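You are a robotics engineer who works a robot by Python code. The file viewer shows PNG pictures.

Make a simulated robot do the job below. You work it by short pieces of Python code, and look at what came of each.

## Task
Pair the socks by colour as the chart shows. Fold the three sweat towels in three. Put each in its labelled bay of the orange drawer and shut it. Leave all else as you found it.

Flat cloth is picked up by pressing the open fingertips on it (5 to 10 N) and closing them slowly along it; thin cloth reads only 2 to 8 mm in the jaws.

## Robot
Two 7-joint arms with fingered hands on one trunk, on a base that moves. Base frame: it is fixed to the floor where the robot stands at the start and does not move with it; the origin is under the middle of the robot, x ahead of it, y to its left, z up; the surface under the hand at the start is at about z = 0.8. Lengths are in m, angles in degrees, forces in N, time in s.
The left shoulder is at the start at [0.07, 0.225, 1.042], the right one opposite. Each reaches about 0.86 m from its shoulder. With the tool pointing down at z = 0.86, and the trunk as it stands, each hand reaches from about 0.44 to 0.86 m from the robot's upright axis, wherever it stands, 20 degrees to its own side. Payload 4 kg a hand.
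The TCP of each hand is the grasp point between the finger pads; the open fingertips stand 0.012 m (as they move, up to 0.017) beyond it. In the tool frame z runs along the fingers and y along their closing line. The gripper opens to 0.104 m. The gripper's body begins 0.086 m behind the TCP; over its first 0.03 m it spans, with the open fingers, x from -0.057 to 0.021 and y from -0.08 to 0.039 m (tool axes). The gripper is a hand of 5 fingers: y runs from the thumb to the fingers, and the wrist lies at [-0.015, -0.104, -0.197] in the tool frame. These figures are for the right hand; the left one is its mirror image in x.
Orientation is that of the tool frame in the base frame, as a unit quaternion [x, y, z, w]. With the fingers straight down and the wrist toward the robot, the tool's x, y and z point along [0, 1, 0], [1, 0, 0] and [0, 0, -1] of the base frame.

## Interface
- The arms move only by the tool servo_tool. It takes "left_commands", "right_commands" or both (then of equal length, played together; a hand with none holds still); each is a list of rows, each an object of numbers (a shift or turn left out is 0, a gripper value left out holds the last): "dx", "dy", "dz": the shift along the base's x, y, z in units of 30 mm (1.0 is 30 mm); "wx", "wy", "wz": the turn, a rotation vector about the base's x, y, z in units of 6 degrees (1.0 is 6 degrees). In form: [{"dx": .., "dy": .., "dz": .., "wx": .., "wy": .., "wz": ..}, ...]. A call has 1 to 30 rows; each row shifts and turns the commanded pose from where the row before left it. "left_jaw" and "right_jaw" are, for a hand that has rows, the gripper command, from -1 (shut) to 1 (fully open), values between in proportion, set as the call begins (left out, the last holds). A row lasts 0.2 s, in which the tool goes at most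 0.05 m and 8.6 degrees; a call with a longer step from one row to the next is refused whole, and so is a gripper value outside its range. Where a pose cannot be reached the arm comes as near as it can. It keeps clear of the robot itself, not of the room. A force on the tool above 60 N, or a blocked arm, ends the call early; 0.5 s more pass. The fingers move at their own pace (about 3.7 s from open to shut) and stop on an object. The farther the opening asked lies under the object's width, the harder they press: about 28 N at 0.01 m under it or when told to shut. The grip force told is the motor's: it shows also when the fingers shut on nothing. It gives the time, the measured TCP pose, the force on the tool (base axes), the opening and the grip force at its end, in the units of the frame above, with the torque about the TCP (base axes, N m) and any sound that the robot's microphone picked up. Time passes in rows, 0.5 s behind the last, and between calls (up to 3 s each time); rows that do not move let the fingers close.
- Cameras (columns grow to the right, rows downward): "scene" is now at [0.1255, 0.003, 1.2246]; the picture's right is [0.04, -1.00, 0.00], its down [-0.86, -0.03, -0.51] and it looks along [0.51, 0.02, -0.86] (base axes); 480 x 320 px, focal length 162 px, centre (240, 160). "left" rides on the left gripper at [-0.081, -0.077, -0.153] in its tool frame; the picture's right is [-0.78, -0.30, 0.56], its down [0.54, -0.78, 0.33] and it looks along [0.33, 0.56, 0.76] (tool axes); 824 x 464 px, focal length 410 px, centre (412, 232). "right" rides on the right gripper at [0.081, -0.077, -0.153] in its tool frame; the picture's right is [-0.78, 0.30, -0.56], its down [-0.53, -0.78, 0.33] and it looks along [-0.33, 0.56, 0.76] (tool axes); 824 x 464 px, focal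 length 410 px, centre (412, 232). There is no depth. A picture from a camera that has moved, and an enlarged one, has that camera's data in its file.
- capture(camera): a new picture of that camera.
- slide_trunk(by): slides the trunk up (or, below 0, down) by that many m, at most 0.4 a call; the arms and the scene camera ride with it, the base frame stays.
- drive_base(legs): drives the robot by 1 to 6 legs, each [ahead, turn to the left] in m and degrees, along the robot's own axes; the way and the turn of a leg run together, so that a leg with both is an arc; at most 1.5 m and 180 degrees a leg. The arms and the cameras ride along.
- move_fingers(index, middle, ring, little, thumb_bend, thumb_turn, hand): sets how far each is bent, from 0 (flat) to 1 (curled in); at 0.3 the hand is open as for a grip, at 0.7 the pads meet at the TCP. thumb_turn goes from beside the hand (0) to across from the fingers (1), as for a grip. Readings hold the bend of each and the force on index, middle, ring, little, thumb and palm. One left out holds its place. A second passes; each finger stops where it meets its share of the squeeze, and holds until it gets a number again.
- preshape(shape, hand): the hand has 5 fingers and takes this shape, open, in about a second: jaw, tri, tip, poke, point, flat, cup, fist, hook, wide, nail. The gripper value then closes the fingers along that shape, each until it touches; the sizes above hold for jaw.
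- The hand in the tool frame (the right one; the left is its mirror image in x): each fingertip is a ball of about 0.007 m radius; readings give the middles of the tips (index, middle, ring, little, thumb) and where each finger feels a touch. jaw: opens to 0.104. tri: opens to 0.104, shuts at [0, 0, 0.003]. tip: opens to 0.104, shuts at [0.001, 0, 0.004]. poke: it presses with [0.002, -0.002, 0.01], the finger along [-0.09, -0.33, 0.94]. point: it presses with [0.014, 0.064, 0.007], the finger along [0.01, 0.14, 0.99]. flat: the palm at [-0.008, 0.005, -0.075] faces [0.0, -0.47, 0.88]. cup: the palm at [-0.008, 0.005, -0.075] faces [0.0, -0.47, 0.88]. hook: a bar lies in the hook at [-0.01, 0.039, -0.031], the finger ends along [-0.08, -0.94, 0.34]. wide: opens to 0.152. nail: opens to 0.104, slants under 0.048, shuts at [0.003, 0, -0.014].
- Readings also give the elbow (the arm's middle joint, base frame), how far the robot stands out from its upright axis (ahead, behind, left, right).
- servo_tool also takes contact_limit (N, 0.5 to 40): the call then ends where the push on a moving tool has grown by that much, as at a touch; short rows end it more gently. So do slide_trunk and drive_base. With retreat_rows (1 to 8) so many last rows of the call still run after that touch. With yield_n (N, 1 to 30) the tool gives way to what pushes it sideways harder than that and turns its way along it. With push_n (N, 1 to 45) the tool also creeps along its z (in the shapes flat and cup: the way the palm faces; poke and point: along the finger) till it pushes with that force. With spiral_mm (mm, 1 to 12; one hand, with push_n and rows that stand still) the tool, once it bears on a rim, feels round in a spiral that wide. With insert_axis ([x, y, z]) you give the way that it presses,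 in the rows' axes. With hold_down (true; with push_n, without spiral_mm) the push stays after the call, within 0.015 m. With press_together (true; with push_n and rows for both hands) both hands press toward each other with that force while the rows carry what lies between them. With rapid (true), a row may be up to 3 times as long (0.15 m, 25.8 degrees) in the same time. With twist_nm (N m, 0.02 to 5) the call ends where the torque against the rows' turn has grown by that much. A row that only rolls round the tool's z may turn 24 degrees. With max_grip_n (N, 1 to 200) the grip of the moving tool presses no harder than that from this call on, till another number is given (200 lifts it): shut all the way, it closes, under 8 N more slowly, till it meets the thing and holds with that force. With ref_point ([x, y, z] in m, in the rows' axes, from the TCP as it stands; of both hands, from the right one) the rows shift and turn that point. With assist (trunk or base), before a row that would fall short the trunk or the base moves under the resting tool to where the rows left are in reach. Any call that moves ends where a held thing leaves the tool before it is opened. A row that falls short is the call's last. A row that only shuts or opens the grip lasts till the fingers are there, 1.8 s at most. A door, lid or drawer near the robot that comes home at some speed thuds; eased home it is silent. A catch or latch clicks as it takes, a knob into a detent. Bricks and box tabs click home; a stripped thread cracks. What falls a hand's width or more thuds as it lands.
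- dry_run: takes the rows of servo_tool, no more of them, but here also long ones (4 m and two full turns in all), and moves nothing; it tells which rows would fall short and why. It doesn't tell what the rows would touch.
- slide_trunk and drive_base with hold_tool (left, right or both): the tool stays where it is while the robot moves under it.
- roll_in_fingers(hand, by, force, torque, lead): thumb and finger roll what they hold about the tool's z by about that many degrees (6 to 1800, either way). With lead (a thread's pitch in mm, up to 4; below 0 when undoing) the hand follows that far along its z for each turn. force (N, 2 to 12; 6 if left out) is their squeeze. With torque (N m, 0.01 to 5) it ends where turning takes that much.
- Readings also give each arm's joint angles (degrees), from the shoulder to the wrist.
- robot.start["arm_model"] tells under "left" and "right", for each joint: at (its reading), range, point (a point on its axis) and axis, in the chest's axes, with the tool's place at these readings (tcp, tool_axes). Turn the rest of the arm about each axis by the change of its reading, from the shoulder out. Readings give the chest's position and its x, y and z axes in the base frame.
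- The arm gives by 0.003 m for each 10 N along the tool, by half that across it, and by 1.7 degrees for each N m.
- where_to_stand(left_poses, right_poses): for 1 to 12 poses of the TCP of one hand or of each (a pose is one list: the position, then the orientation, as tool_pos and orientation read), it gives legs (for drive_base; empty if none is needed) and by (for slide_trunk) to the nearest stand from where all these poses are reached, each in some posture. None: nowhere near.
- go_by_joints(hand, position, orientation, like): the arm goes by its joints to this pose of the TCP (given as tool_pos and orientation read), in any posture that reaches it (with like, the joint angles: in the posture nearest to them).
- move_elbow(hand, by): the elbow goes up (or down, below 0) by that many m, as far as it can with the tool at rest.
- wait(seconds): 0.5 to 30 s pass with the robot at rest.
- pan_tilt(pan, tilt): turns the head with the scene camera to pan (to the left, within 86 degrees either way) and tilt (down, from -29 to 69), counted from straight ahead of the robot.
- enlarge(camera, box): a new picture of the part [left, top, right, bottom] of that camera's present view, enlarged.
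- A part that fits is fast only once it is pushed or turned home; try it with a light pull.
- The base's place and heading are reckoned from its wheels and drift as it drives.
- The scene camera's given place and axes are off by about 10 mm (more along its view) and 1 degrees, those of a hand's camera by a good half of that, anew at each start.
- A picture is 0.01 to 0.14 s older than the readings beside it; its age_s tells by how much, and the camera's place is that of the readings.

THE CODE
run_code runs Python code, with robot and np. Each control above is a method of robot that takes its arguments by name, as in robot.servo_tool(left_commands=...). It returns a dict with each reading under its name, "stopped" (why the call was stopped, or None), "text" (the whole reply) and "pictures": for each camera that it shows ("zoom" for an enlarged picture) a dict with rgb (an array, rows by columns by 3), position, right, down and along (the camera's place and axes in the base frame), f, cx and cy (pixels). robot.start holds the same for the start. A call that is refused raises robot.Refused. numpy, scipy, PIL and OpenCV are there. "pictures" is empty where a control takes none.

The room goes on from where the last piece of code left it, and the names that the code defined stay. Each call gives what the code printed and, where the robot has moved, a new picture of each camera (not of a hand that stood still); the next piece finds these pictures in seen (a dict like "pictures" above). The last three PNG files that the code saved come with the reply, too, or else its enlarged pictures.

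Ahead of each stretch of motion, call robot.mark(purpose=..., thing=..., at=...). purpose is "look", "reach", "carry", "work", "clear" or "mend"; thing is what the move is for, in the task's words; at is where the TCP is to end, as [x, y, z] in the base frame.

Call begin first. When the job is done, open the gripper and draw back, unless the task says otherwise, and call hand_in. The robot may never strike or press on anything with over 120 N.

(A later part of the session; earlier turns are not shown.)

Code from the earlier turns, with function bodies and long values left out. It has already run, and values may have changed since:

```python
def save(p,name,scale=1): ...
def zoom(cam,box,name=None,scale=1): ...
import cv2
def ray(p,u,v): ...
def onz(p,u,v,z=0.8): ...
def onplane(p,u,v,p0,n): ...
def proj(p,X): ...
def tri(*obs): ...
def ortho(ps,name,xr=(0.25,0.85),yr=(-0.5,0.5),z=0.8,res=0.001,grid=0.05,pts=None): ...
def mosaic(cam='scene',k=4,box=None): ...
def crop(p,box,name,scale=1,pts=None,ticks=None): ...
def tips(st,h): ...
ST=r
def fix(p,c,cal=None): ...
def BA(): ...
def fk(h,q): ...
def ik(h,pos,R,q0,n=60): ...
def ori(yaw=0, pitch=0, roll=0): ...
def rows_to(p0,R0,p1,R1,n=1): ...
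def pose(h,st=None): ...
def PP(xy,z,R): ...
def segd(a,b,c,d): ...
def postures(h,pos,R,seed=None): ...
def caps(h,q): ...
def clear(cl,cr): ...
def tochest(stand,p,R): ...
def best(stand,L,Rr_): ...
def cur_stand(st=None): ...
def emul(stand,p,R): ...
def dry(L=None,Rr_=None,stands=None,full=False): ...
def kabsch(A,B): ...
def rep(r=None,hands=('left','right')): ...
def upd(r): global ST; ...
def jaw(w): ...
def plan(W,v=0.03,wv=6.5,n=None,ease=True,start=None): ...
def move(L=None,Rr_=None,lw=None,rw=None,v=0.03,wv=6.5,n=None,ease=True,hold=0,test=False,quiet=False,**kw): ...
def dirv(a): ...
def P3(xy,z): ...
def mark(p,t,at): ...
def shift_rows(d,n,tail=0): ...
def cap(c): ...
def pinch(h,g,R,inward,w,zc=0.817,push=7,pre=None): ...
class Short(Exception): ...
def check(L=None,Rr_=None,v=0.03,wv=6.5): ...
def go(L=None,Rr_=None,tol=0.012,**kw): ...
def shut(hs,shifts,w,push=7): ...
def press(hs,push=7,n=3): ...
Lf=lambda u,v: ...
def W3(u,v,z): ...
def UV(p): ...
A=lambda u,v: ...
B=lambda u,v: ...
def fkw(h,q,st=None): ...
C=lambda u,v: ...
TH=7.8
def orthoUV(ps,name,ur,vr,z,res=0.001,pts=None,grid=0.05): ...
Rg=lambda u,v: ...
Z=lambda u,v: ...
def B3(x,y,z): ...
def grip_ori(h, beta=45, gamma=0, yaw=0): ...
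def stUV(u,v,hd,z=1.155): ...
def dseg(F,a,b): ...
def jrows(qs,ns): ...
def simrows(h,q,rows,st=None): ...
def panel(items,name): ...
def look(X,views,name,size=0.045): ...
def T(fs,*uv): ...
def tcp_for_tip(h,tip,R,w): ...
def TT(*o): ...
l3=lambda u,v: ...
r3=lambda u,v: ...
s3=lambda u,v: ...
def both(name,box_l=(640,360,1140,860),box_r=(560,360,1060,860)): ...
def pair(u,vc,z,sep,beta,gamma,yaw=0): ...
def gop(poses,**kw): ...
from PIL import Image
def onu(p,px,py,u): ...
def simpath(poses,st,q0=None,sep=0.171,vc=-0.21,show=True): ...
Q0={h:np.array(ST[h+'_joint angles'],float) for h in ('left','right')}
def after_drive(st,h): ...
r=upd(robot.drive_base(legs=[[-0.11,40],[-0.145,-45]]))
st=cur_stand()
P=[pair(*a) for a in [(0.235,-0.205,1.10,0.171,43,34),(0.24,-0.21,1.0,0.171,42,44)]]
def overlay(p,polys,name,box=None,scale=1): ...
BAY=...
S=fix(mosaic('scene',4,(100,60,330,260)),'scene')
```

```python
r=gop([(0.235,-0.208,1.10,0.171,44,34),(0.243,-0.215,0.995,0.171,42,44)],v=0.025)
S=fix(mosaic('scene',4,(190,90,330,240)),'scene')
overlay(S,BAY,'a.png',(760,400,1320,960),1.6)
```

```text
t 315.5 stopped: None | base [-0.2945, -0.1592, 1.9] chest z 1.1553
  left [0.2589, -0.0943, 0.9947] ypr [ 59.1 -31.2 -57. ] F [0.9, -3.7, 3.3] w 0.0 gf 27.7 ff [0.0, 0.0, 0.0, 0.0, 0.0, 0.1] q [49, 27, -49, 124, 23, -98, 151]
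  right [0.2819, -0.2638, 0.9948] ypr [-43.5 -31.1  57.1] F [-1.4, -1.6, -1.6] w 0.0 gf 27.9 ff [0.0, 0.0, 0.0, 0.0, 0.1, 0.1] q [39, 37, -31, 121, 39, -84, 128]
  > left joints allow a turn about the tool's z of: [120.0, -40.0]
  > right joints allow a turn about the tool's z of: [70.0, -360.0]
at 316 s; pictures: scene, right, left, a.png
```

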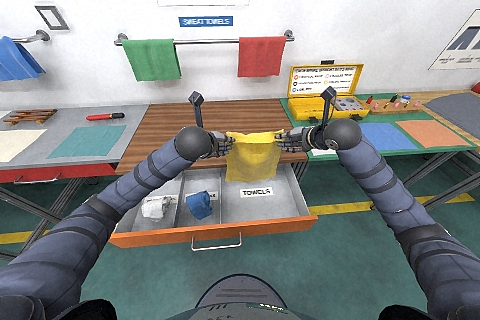

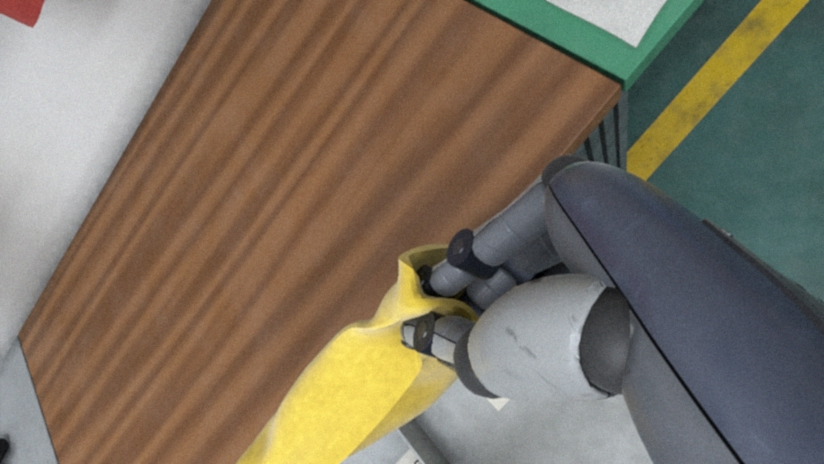

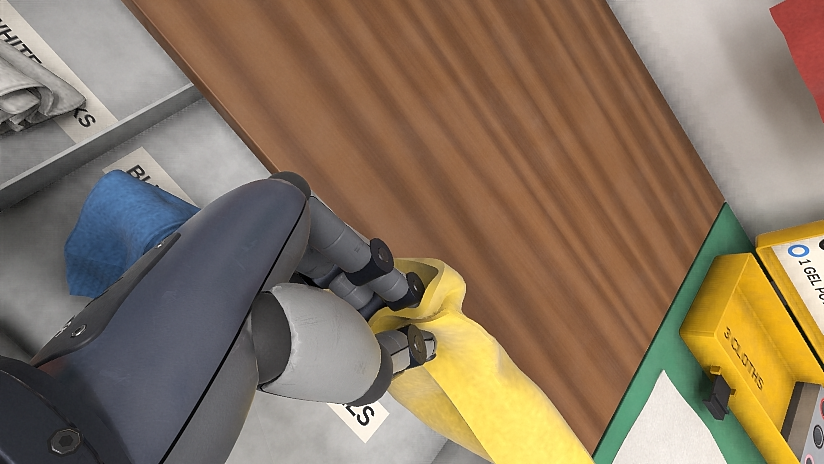

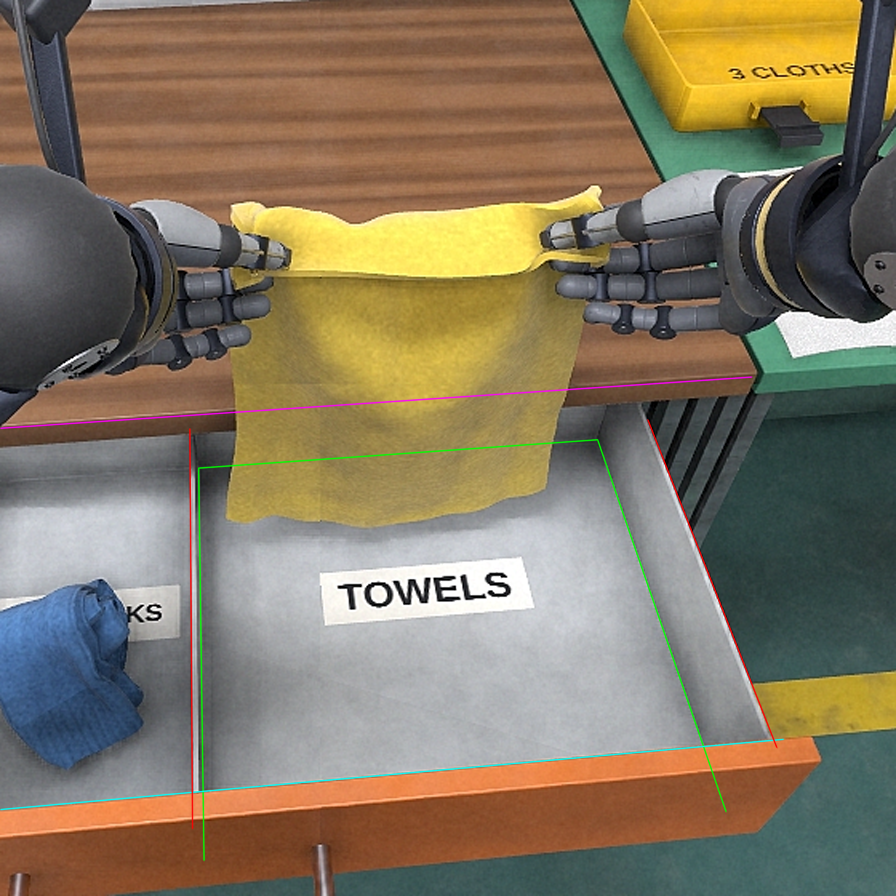

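```python
def cr(box,scale): return lambda x,y:(box[0]+x/scale,box[1]+y/scale)
c=cr((760,400),1.6)
for u in (0.24,0.255,0.27,0.285):
    a=onu(S,*c(227,518),u); b=onu(S,*c(546,490),u); m=onu(S,*c(375,527),u)
    print(u,a.round(3),b.round(3),m.round(3),np.linalg.norm(a-b).round(3))
Lp=fix(mosaic('left',2,(300,200,700,464)),'left'); Rp=fix(mosaic('right',2,(200,200,600,464)),'right')
Image.fromarray(np.vstack([Lp['rgb'][440:928,600:1300],Rp['rgb'][440:928,400:1100]])).save('b.png')
S2=fix(mosaic('scene',4,(190,90,330,240)),'scene')
overlay(S2,[],'a.png',(760,400,1320,960),1.6)
```

```text
0.24 [ 0.24  -0.098  0.757] [ 0.24  -0.324  0.763] [ 0.24  -0.203  0.732] 0.227
0.255 [ 0.255 -0.097  0.736] [ 0.255 -0.331  0.741] [ 0.255 -0.206  0.71 ] 0.235
0.27 [ 0.27  -0.096  0.715] [ 0.27  -0.338  0.72 ] [ 0.27  -0.209  0.688] 0.243
0.285 [ 0.285 -0.095  0.693] [ 0.285 -0.345  0.699] [ 0.285 -0.211  0.665] 0.251
at 316 s; pictures: b.png, a.png
```

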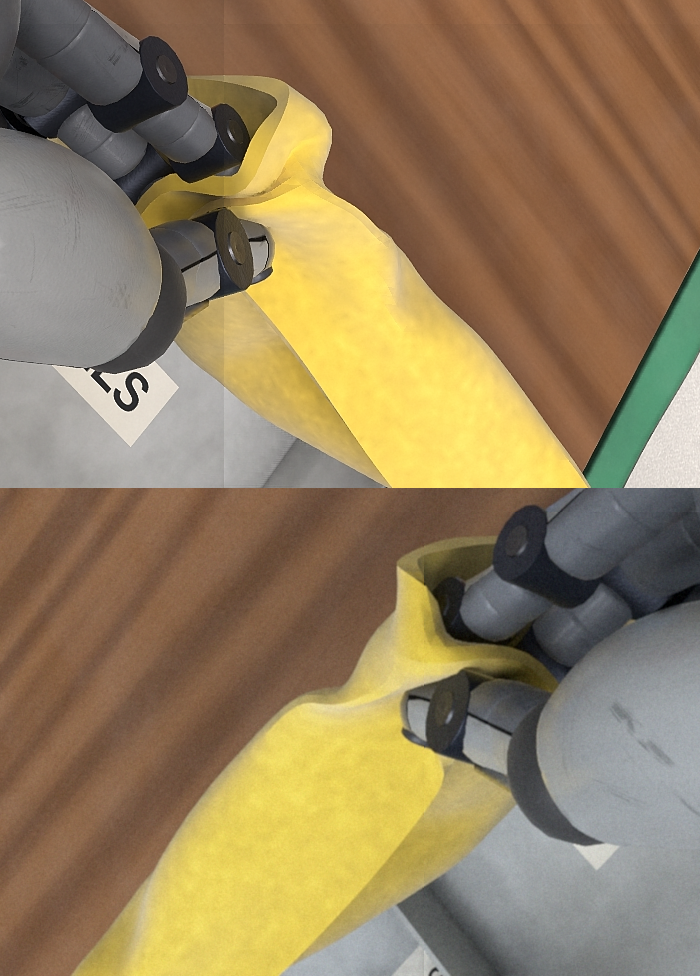

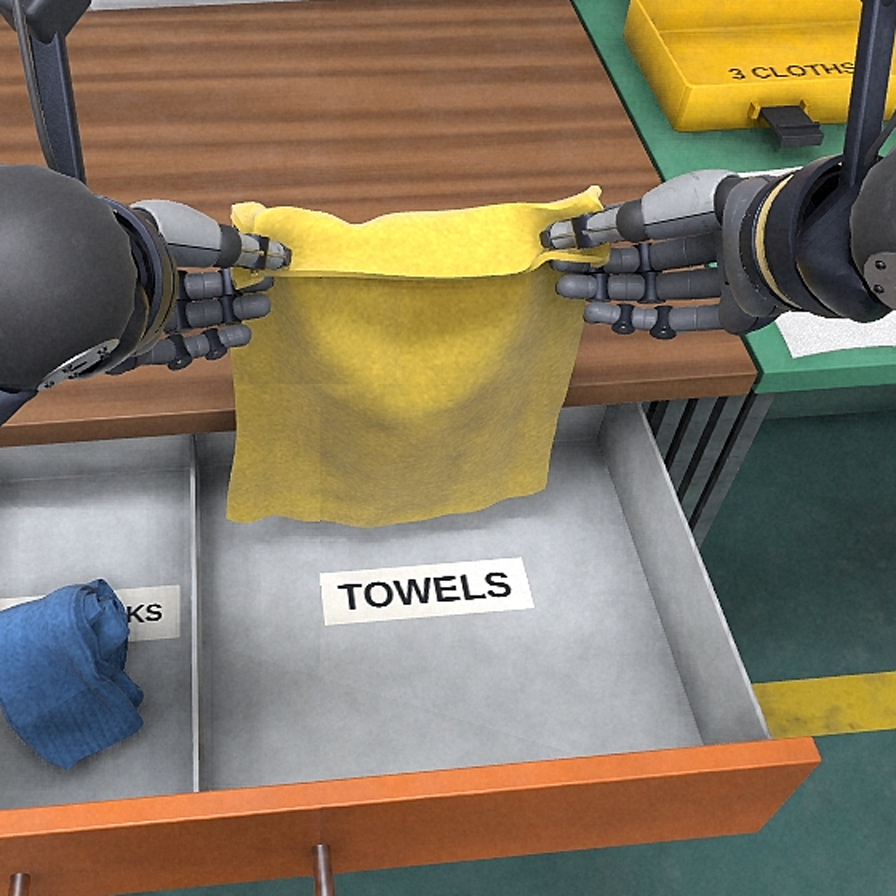

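```python
mark('work','yellow sweat towel',W3(0.115,-0.215,0.818))
r=gop([(0.241,-0.215,0.948,0.171,42,46),(0.218,-0.215,0.918,0.171,42,48),(0.115,-0.215,0.818,0.171,42,52)],v=0.014)
S=fix(mosaic('scene',4,(190,130,330,260)),'scene')
overlay(S,BAY,'a.png',(760,560,1320,1000),1.6)
```

```text
t 320.6 stopped: None | base [-0.2945, -0.1592, 1.9] chest z 1.1549
  left [0.1311, -0.1139, 0.8181] ypr [ 63.8 -35.5 -49.5] F [2.3, -2.0, 1.6] w 0.0 gf 28.0 ff [0.0, 0.1, 0.0, 0.0, 0.1, 0.0] q [12, 25, -53, 131, -4, -89, 151]
  right [0.1543, -0.2824, 0.8182] ypr [-47.9 -35.8  49.5] F [0.1, -1.3, -0.8] w 0.0 gf 27.9 ff [0.1, 0.0, 0.1, 0.0, 0.0, 0.1] q [6, 47, -34, 132, 23, -67, 134]
  > left joints allow a turn about the tool's z of: [250.0, -60.0]
  > right joints allow a turn about the tool's z of: [80.0, -360.0]
at 321 s; pictures: scene, right, left, a.png
```

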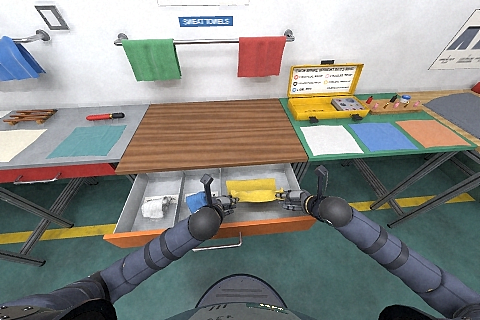

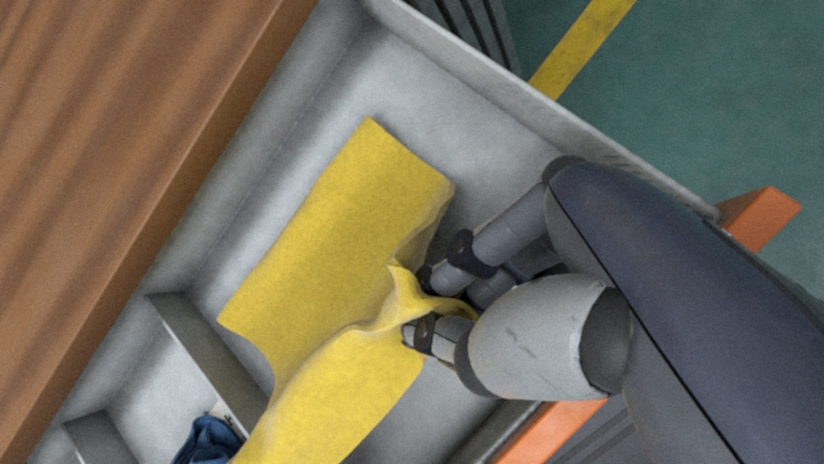

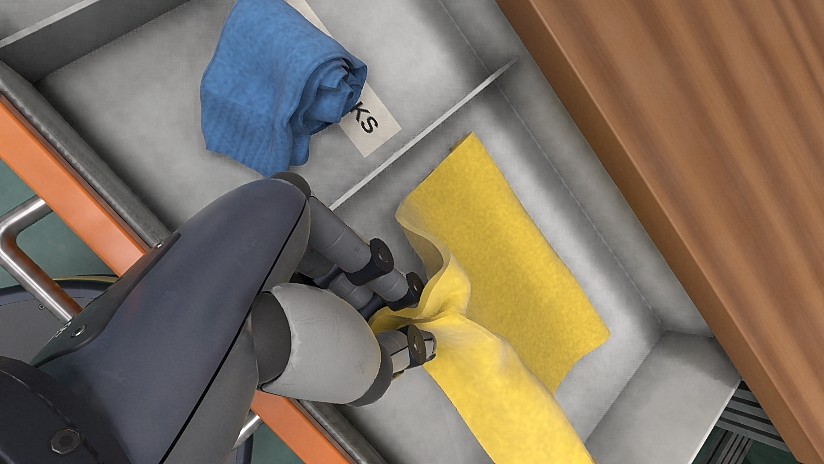

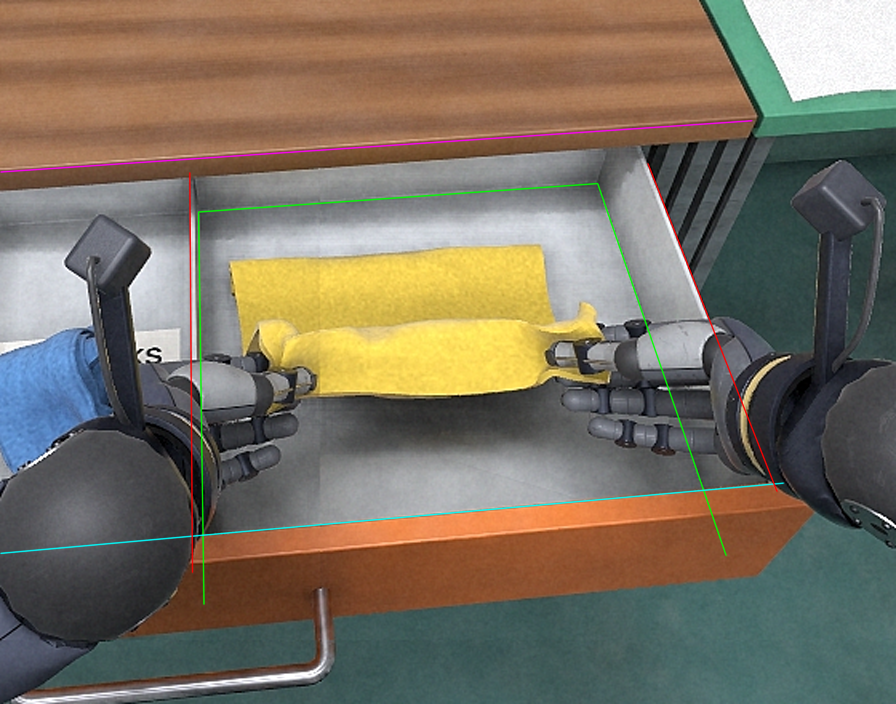

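```python
a=zoom('left',(370,110,550,290)); b=zoom('right',(320,90,500,270)); c_=zoom('right',(190,250,330,390)); d=zoom('left',(520,280,640,400))
def fit(p,h=460):
    im=np.asarray(p['rgb']).astype(np.uint8); return cv2.resize(im,(int(im.shape[1]*h/im.shape[0]),h))
Image.fromarray(np.hstack([fit(a),fit(b)])).save('a.png'); Image.fromarray(np.hstack([fit(c_),fit(d)])).save('b.png')
Lp=cap('left');Rp=cap('right')
orthoUV([Lp,Rp],'c.png',(0.05,0.38),(-0.42,-0.04),0.66,res=0.0007)
```

```text
at 321 s; pictures: a.png, b.png, c.png
```

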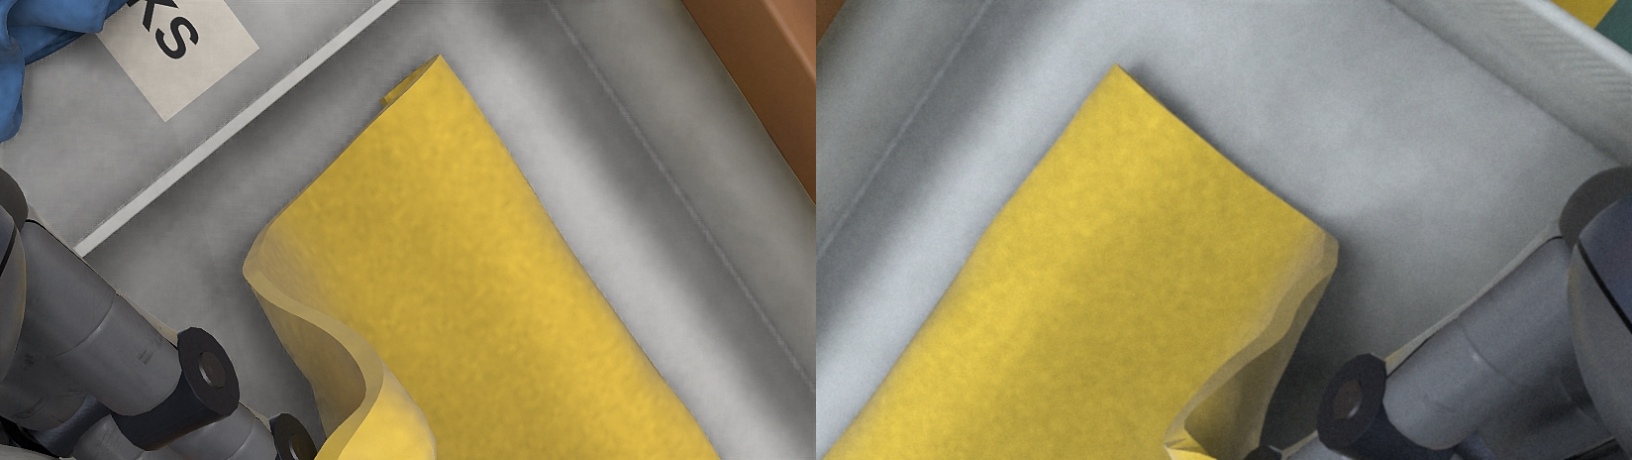

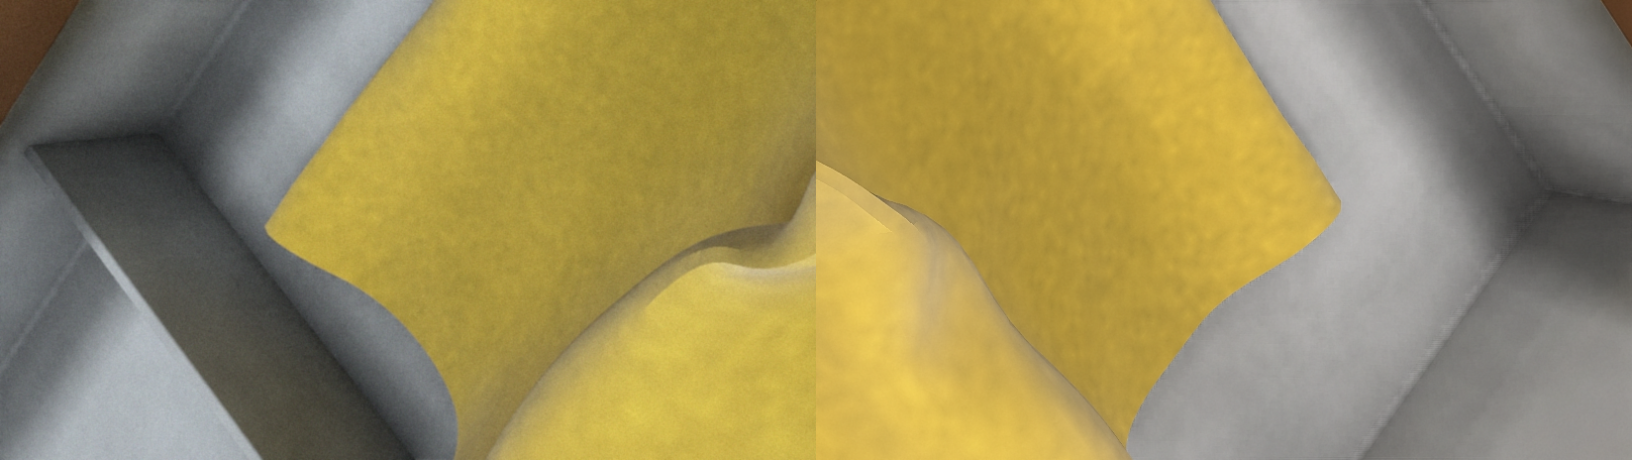

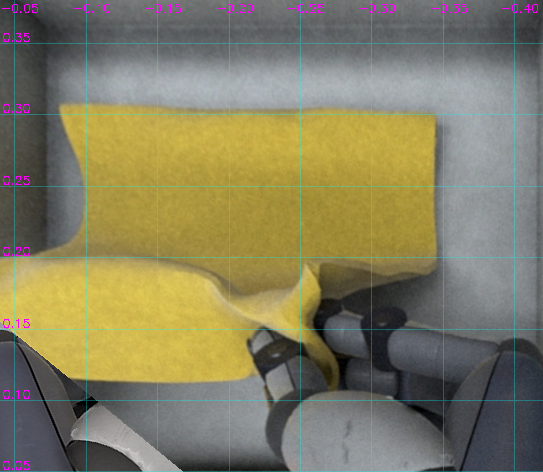

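```python
a=fix(a,'left');b=fix(b,'right');c_=fix(c_,'right');d=fix(d,'left')
print([np.asarray(x['rgb']).shape for x in (a,b,c_,d)])
k=464/460
print('far-left fold',TT((a,440*k,55*k),(c_,266*k,230*k)))
print('far-right fold',TT((b,(1117-816)*k,66*k),(d,(1340-816)*k,205*k)))
print('tucked hem corner',UV(onz(a,384*k,102*k,0.659)))
print('left edge bend',UV(onz(a,243*k,272*k,0.675)),'right',UV(onz(b,(1337-816)*k,245*k,0.675)))
cs=cr((760,560),1.6)
print(TT((a,440*k,55*k),(S,*cs(230,262))),TT((a,384*k,102*k),(S,*cs(232,295))))
```

```text
[(464, 824, 3), (464, 824, 3), (464, 824, 3), (464, 824, 3)]
far-left fold ([0.2959, -0.0944, 0.6748], [0.0004, 0.0004])
far-right fold ([0.2911, -0.3451, 0.6725], [0.0005, 0.0005])
tucked hem corner [ 0.2749 -0.0958  0.659 ]
left edge bend [ 0.1858 -0.1074  0.675 ] right [ 0.188  -0.3449  0.675 ]
([0.3043, -0.0956, 0.6634], [0.0009, 0.0009]) ([0.2742, -0.0959, 0.6614], [0.0007, 0.0007])
at 321 s; pictures: none, as the robot has not moved
```

```python
mark('mend','yellow sweat towel',W3(0.135,-0.215,0.915))
r=gop([(0.135,-0.215,0.915,0.171,42,50)],v=0.014)
Lp=cap('left');Rp=cap('right')
S=fix(mosaic('scene',4,(190,130,330,260)),'scene')
overlay(S,BAY,'a.png',(760,560,1320,1000),1.6)
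```

```text
t 323.7 stopped: None | base [-0.2945, -0.1592, 1.9] chest z 1.1547
  left [0.1514, -0.1089, 0.9146] ypr [ 62.4 -34.8 -51. ] F [0.1, -3.0, 2.3] w 0.0 gf 27.6 ff [0.1, 0.0, 0.1, 0.0, 0.1, 0.0] q [23, 20, -46, 137, 6, -106, 146]
  right [0.1746, -0.2795, 0.9152] ypr [-46.7 -34.8  51.1] F [-1.5, -0.9, -2.5] w 0.0 gf 28.3 ff [0.0, 0.0, 0.1, 0.0, 0.0, 0.1] q [20, 47, -30, 137, 35, -81, 135]
  > left joints allow a turn about the tool's z of: [240.0, -30.0]
  > right joints allow a turn about the tool's z of: [60.0, -360.0]
at 324 s; pictures: scene, right, left, a.png
```

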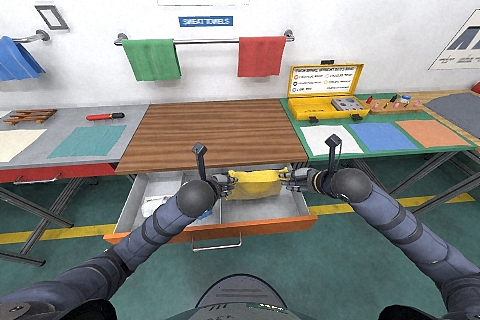

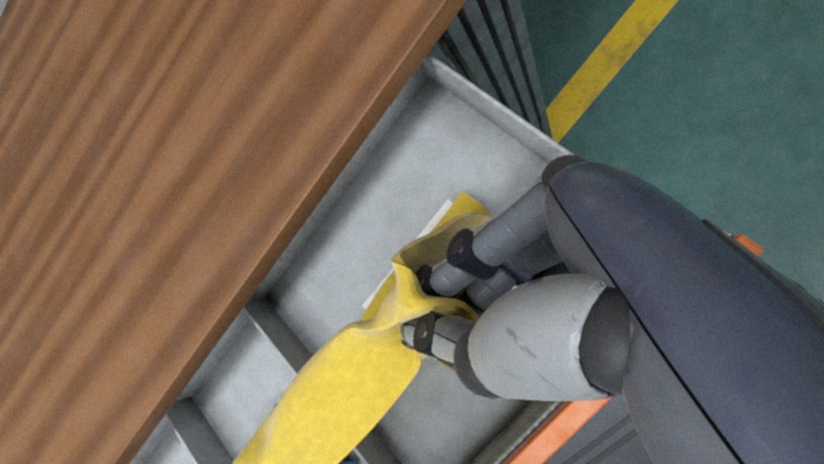

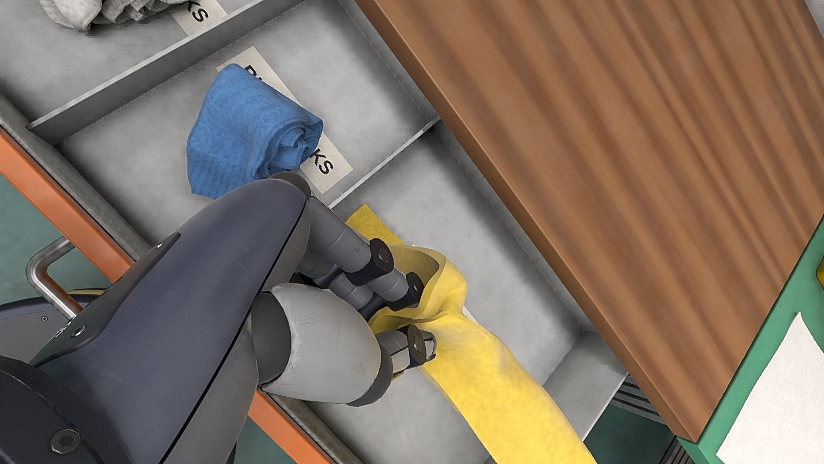

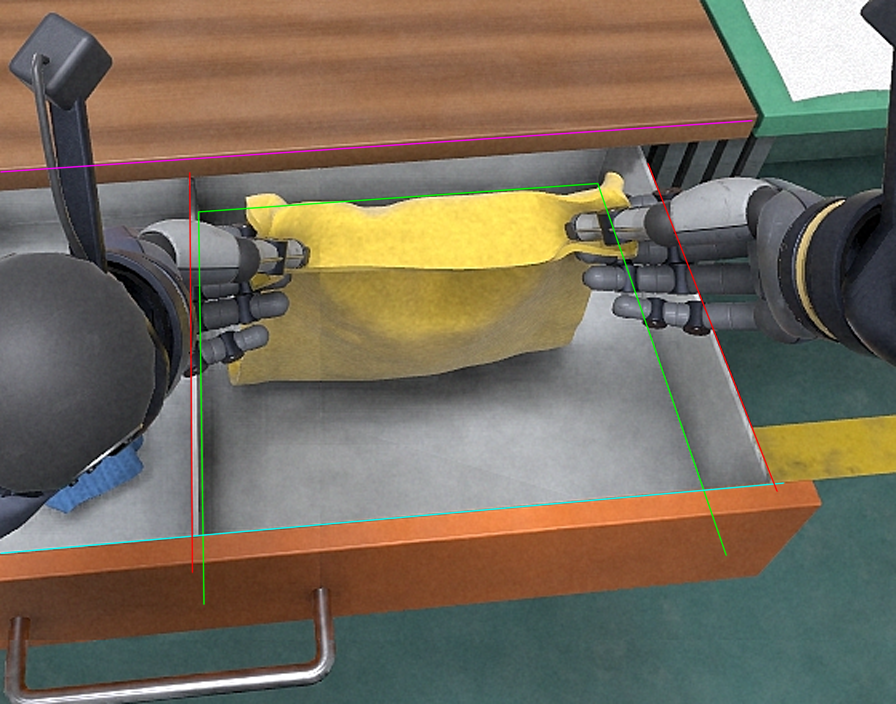

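```python
a=fix(zoom('left',(320,180,440,280)),'left'); b=fix(zoom('right',(400,170,520,270)),'right')
Image.fromarray(np.hstack([a['rgb'],b['rgb']])).save('a.png')
print(UV(onz(Lp,365,204,0.66)),UV(onz(Rp,463,193,0.66)))
print([UV(onz(S,*cs(x,y),0.665)).round(3) for x,y in [(230,385),(400,378),(570,346)]])
```

```text
[ 0.2327 -0.0893  0.66  ] [ 0.2402 -0.3394  0.66  ]
[array([ 0.195, -0.092,  0.665]), array([ 0.189, -0.218,  0.665]), array([ 0.204, -0.35 ,  0.665])]
at 324 s; pictures: a.png
```

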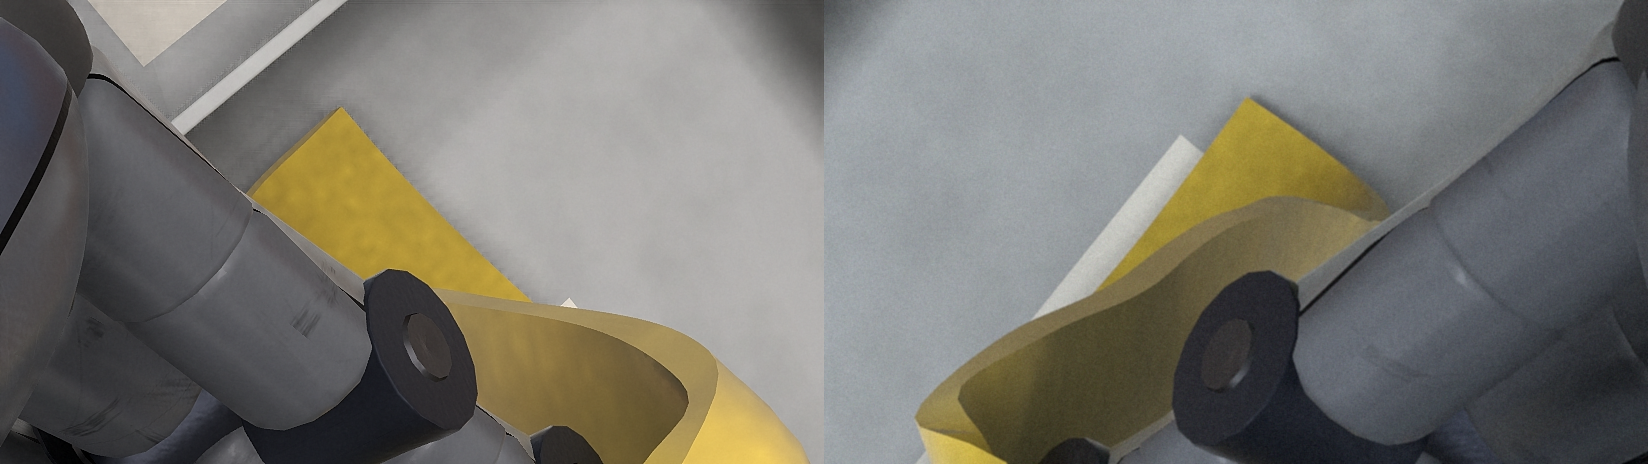

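```python
mark('work','yellow sweat towel',W3(0.095,-0.215,0.832))
r=gop([(0.108,-0.215,0.875,0.171,42,52),(0.095,-0.215,0.832,0.171,42,54)],v=0.014)
Lp=cap('left');Rp=cap('right')
S=fix(mosaic('scene',4,(190,130,330,260)),'scene')
overlay(S,BAY,'a.png',(760,560,1320,1000),1.6)
orthoUV([Lp],'b.png',(0.05,0.38),(-0.42,-0.04),0.66,res=0.0007);orthoUV([Rp],'c.png',(0.05,0.38),(-0.42,-0.04),0.66,res=0.0007)
```

```text
t 326.6 stopped: None | base [-0.2945, -0.1592, 1.9] chest z 1.1543
  left [0.1125, -0.116, 0.8322] ypr [ 64.2 -37.2 -48.2] F [1.5, -1.7, 2.2] w 0.0 gf 28.5 ff [0.0, 0.0, 0.1, 0.1, 0.1, 0.0] q [12, 25, -52, 135, -2, -94, 151]
  right [0.1359, -0.2843, 0.8316] ypr [-48.8 -36.7  47.9] F [-1.8, -1.2, -2.4] w 0.0 gf 27.9 ff [0.0, 0.0, 0.1, 0.0, 0.1, 0.0] q [6, 50, -34, 136, 25, -70, 136]
  > left joints allow a turn about the tool's z of: [250.0, -50.0]
  > right joints allow a turn about the tool's z of: [70.0, -360.0]
at 327 s; pictures: scene, right, left, a.png, b.png, c.png
```

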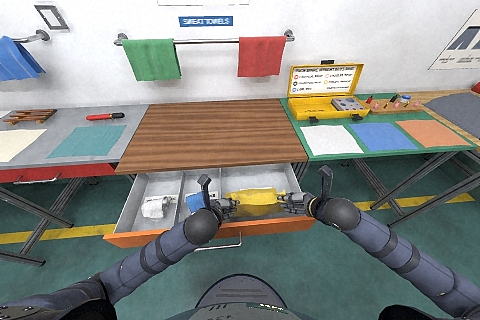

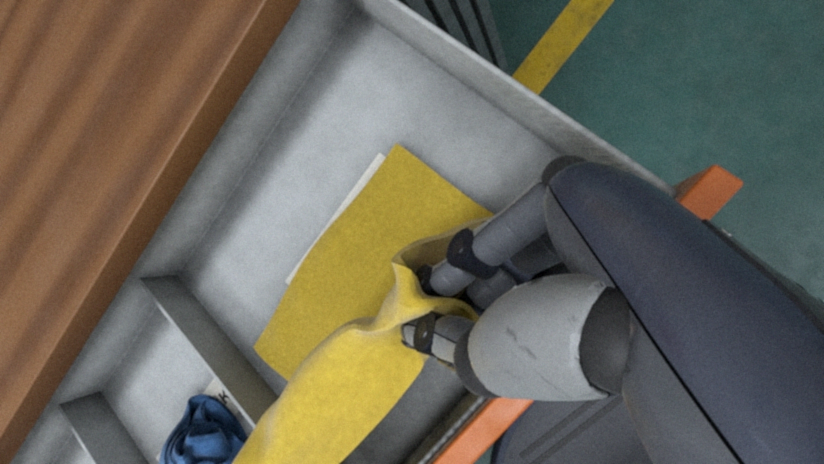

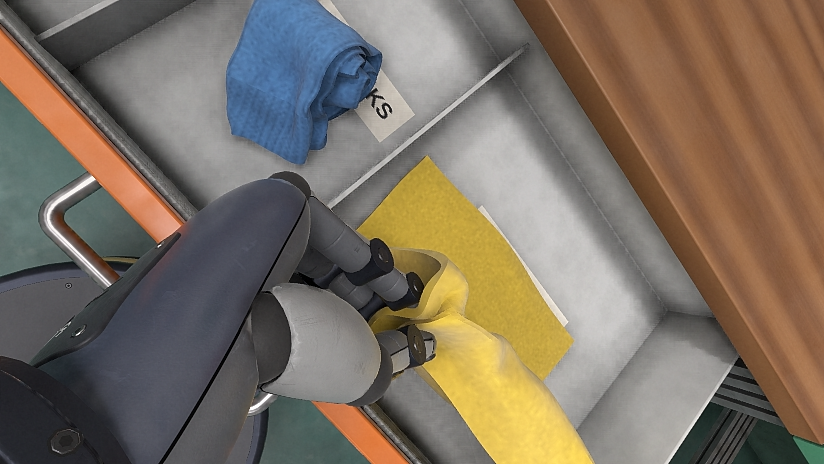

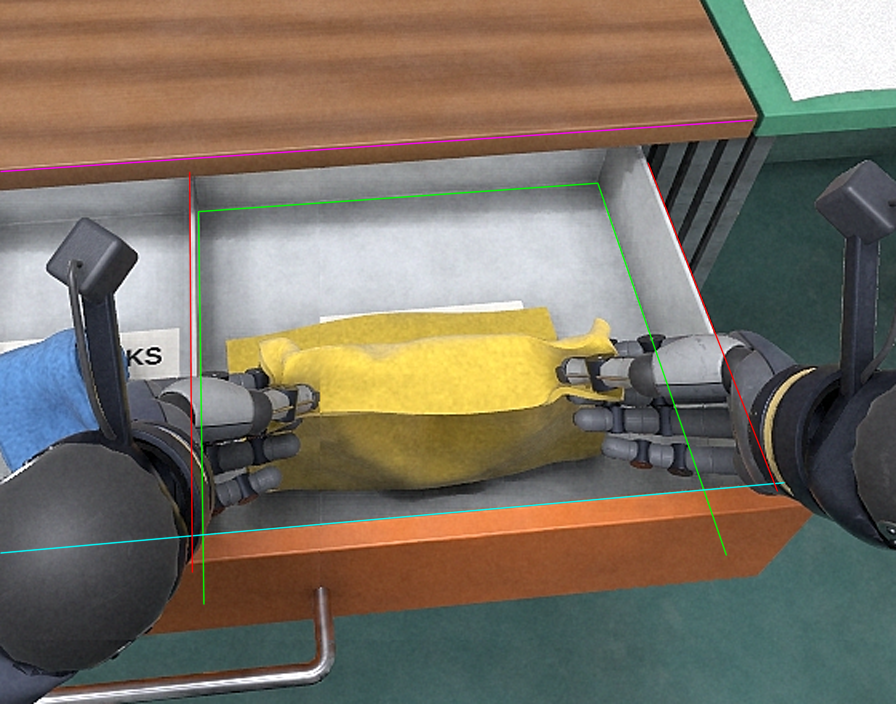

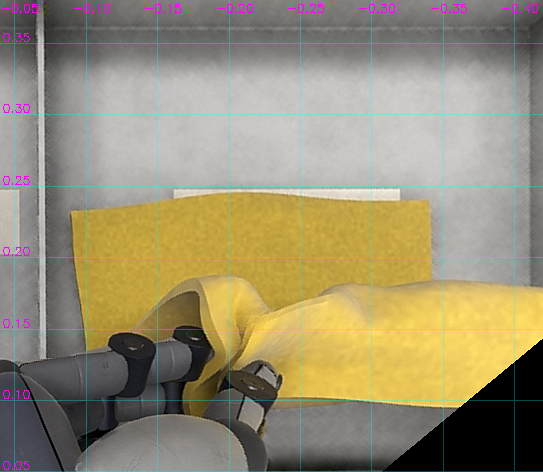

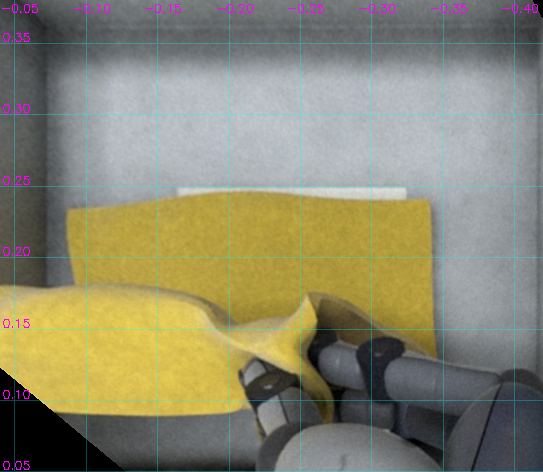

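```python
print([UV(onz(S,*cs(x,y),0.668)).round(3) for x,y in [(270,491),(430,489),(590,457)]])
mark('work','yellow sweat towel',W3(0.215,-0.215,0.732))
r=gop([(0.155,-0.215,0.785,0.171,42,59),(0.215,-0.215,0.732,0.171,42,65)],v=0.014)
Lp=cap('left');Rp=cap('right')
S=fix(mosaic('scene',4,(190,130,330,260)),'scene')
overlay(S,BAY,'a.png',(760,560,1320,1000),1.6)
```

```text
[array([ 0.111, -0.117,  0.668]), array([ 0.102, -0.226,  0.668]), array([ 0.115, -0.341,  0.668])]
t 330.1 stopped: None | base [-0.2945, -0.1592, 1.9] chest z 1.1542
  left [0.2304, -0.0988, 0.7327] ypr [ 72.6 -42.3 -34.7] F [1.1, -2.7, 3.5] w 0.0 gf 28.0 ff [0.0, 0.1, 0.0, 0.0, 0.1, 0.0] q [22, 21, -45, 102, 18, -78, 141]
  right [0.2535, -0.2678, 0.7323] ypr [-57.  -42.5  34.7] F [-1.9, 0.9, -2.1] w 0.0 gf 27.9 ff [0.0, 0.1, 0.1, 0.1, 0.0, 0.0] q [24, 33, -41, 99, 37, -69, 121]
  > left joints allow a turn about the tool's z of: [360.0, -90.0]
  > right joints allow a turn about the tool's z of: [100.0, -360.0]
at 330 s; pictures: scene, right, left, a.png
```

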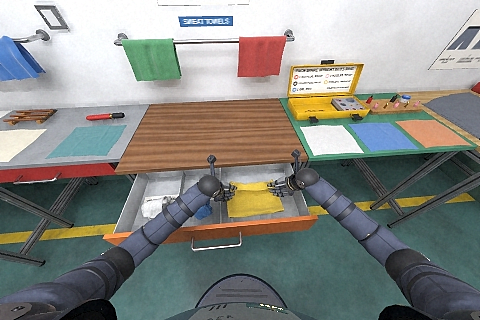

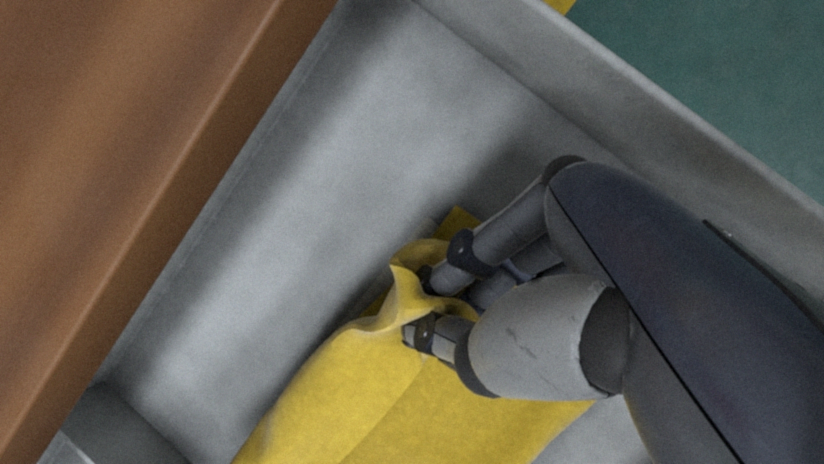

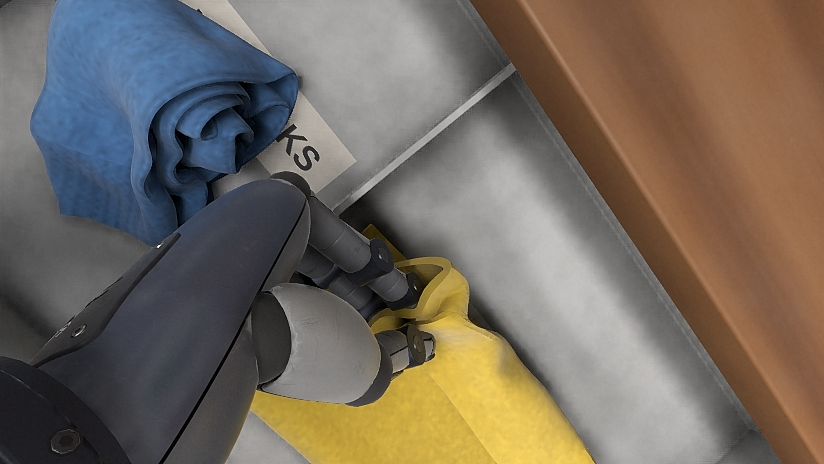

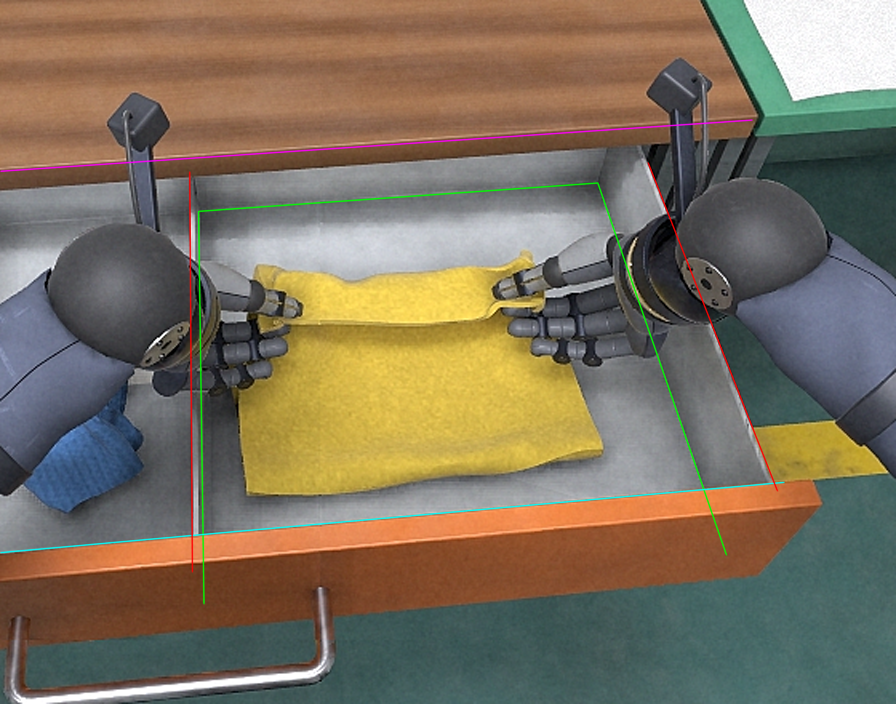

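```python
mark('work','yellow sweat towel',W3(0.152,-0.222,0.722))
r=gop([(0.220,-0.219,0.724,0.171,45,72),(0.19,-0.222,0.722,0.171,46,77),(0.152,-0.222,0.722,0.171,46,78)],v=0.012,wv=4)
Lp=cap('left');Rp=cap('right')
S=fix(mosaic('scene',4,(190,130,330,260)),'scene')
overlay(S,BAY,'a.png',(760,560,1320,1000),1.6)
```

```text
t 332.7 stopped: None | base [-0.2945, -0.1592, 1.9] chest z 1.1549
  left [0.1689, -0.115, 0.7211] ypr [ 86.5 -42.6 -16.5] F [1.9, -3.5, 2.2] w 0.0 gf 28.4 ff [0.0, 0.1, 0.0, 0.0, 0.0, 0.0] q [21, 18, -46, 105, 22, -93, 145]
  right [0.1923, -0.2847, 0.722] ypr [-71.  -42.7  16.3] F [-1.0, 1.9, -2.5] w 0.0 gf 28.4 ff [0.0, 0.0, 0.1, 0.0, 0.0, 0.0] q [23, 36, -42, 105, 40, -83, 126]
  > left joints allow a turn about the tool's z of: [360.0, -60.0]
  > right joints allow a turn about the tool's z of: [80.0, -360.0]
at 333 s; pictures: scene, right, left, a.png
```

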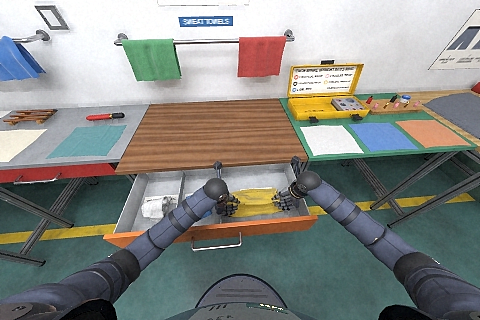

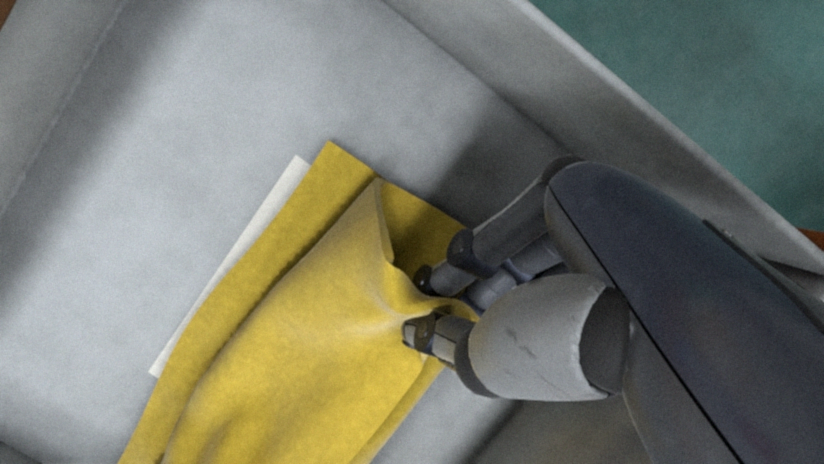

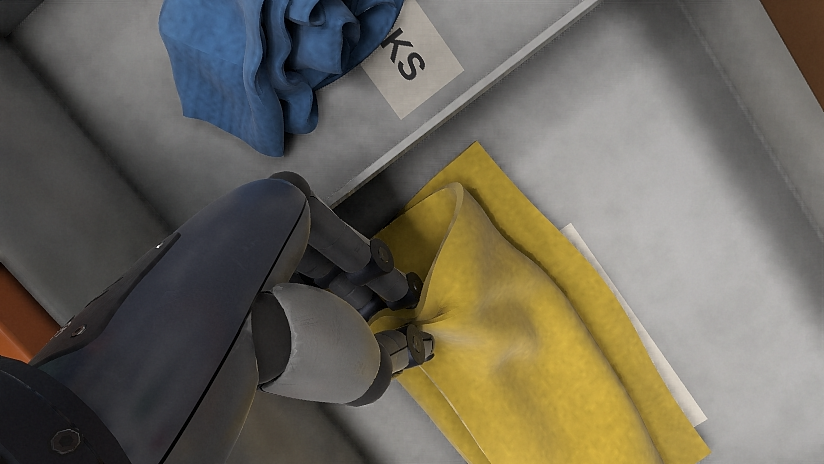

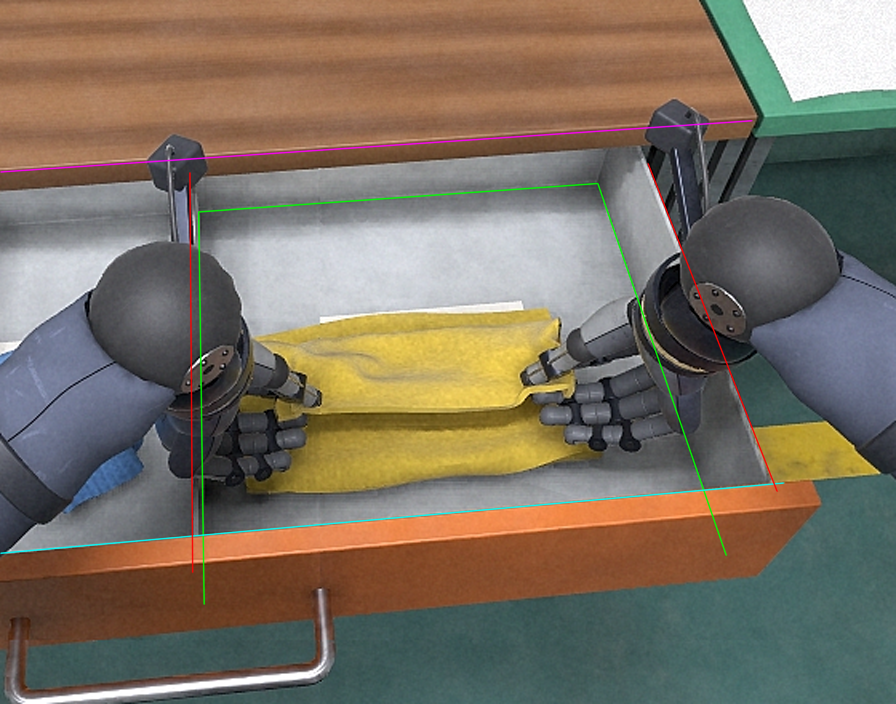

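```python
orthoUV([Lp],'b.png',(0.05,0.30),(-0.40,-0.05),0.668,res=0.0005);orthoUV([Rp],'c.png',(0.05,0.30),(-0.40,-0.05),0.668,res=0.0005)
print('L fold',TT((Lp,459,183),(S,*cs(262,345))),'R fold',TT((Rp,378,179),(S,*cs(558,319))))
print([UV(onz(S,*cs(x,y),0.668)).round(3) for x,y in [(250,492),(430,484),(590,457)]])
print('top hem mid',[onu(S,*cs(420,412),u).round(3) for u in (0.125,0.13,0.135)])
```

```text
L fold ([0.2078, -0.1096, 0.6926], [0.0084, 0.0084]) R fold ([0.2062, -0.3388, 0.6988], [0.0034, 0.0034])
[array([ 0.111, -0.103,  0.668]), array([ 0.106, -0.227,  0.668]), array([ 0.115, -0.341,  0.668])]
top hem mid [array([ 0.125, -0.218,  0.738]), array([ 0.13 , -0.219,  0.727]), array([ 0.135, -0.221,  0.717])]
at 333 s; pictures: b.png, c.png
```

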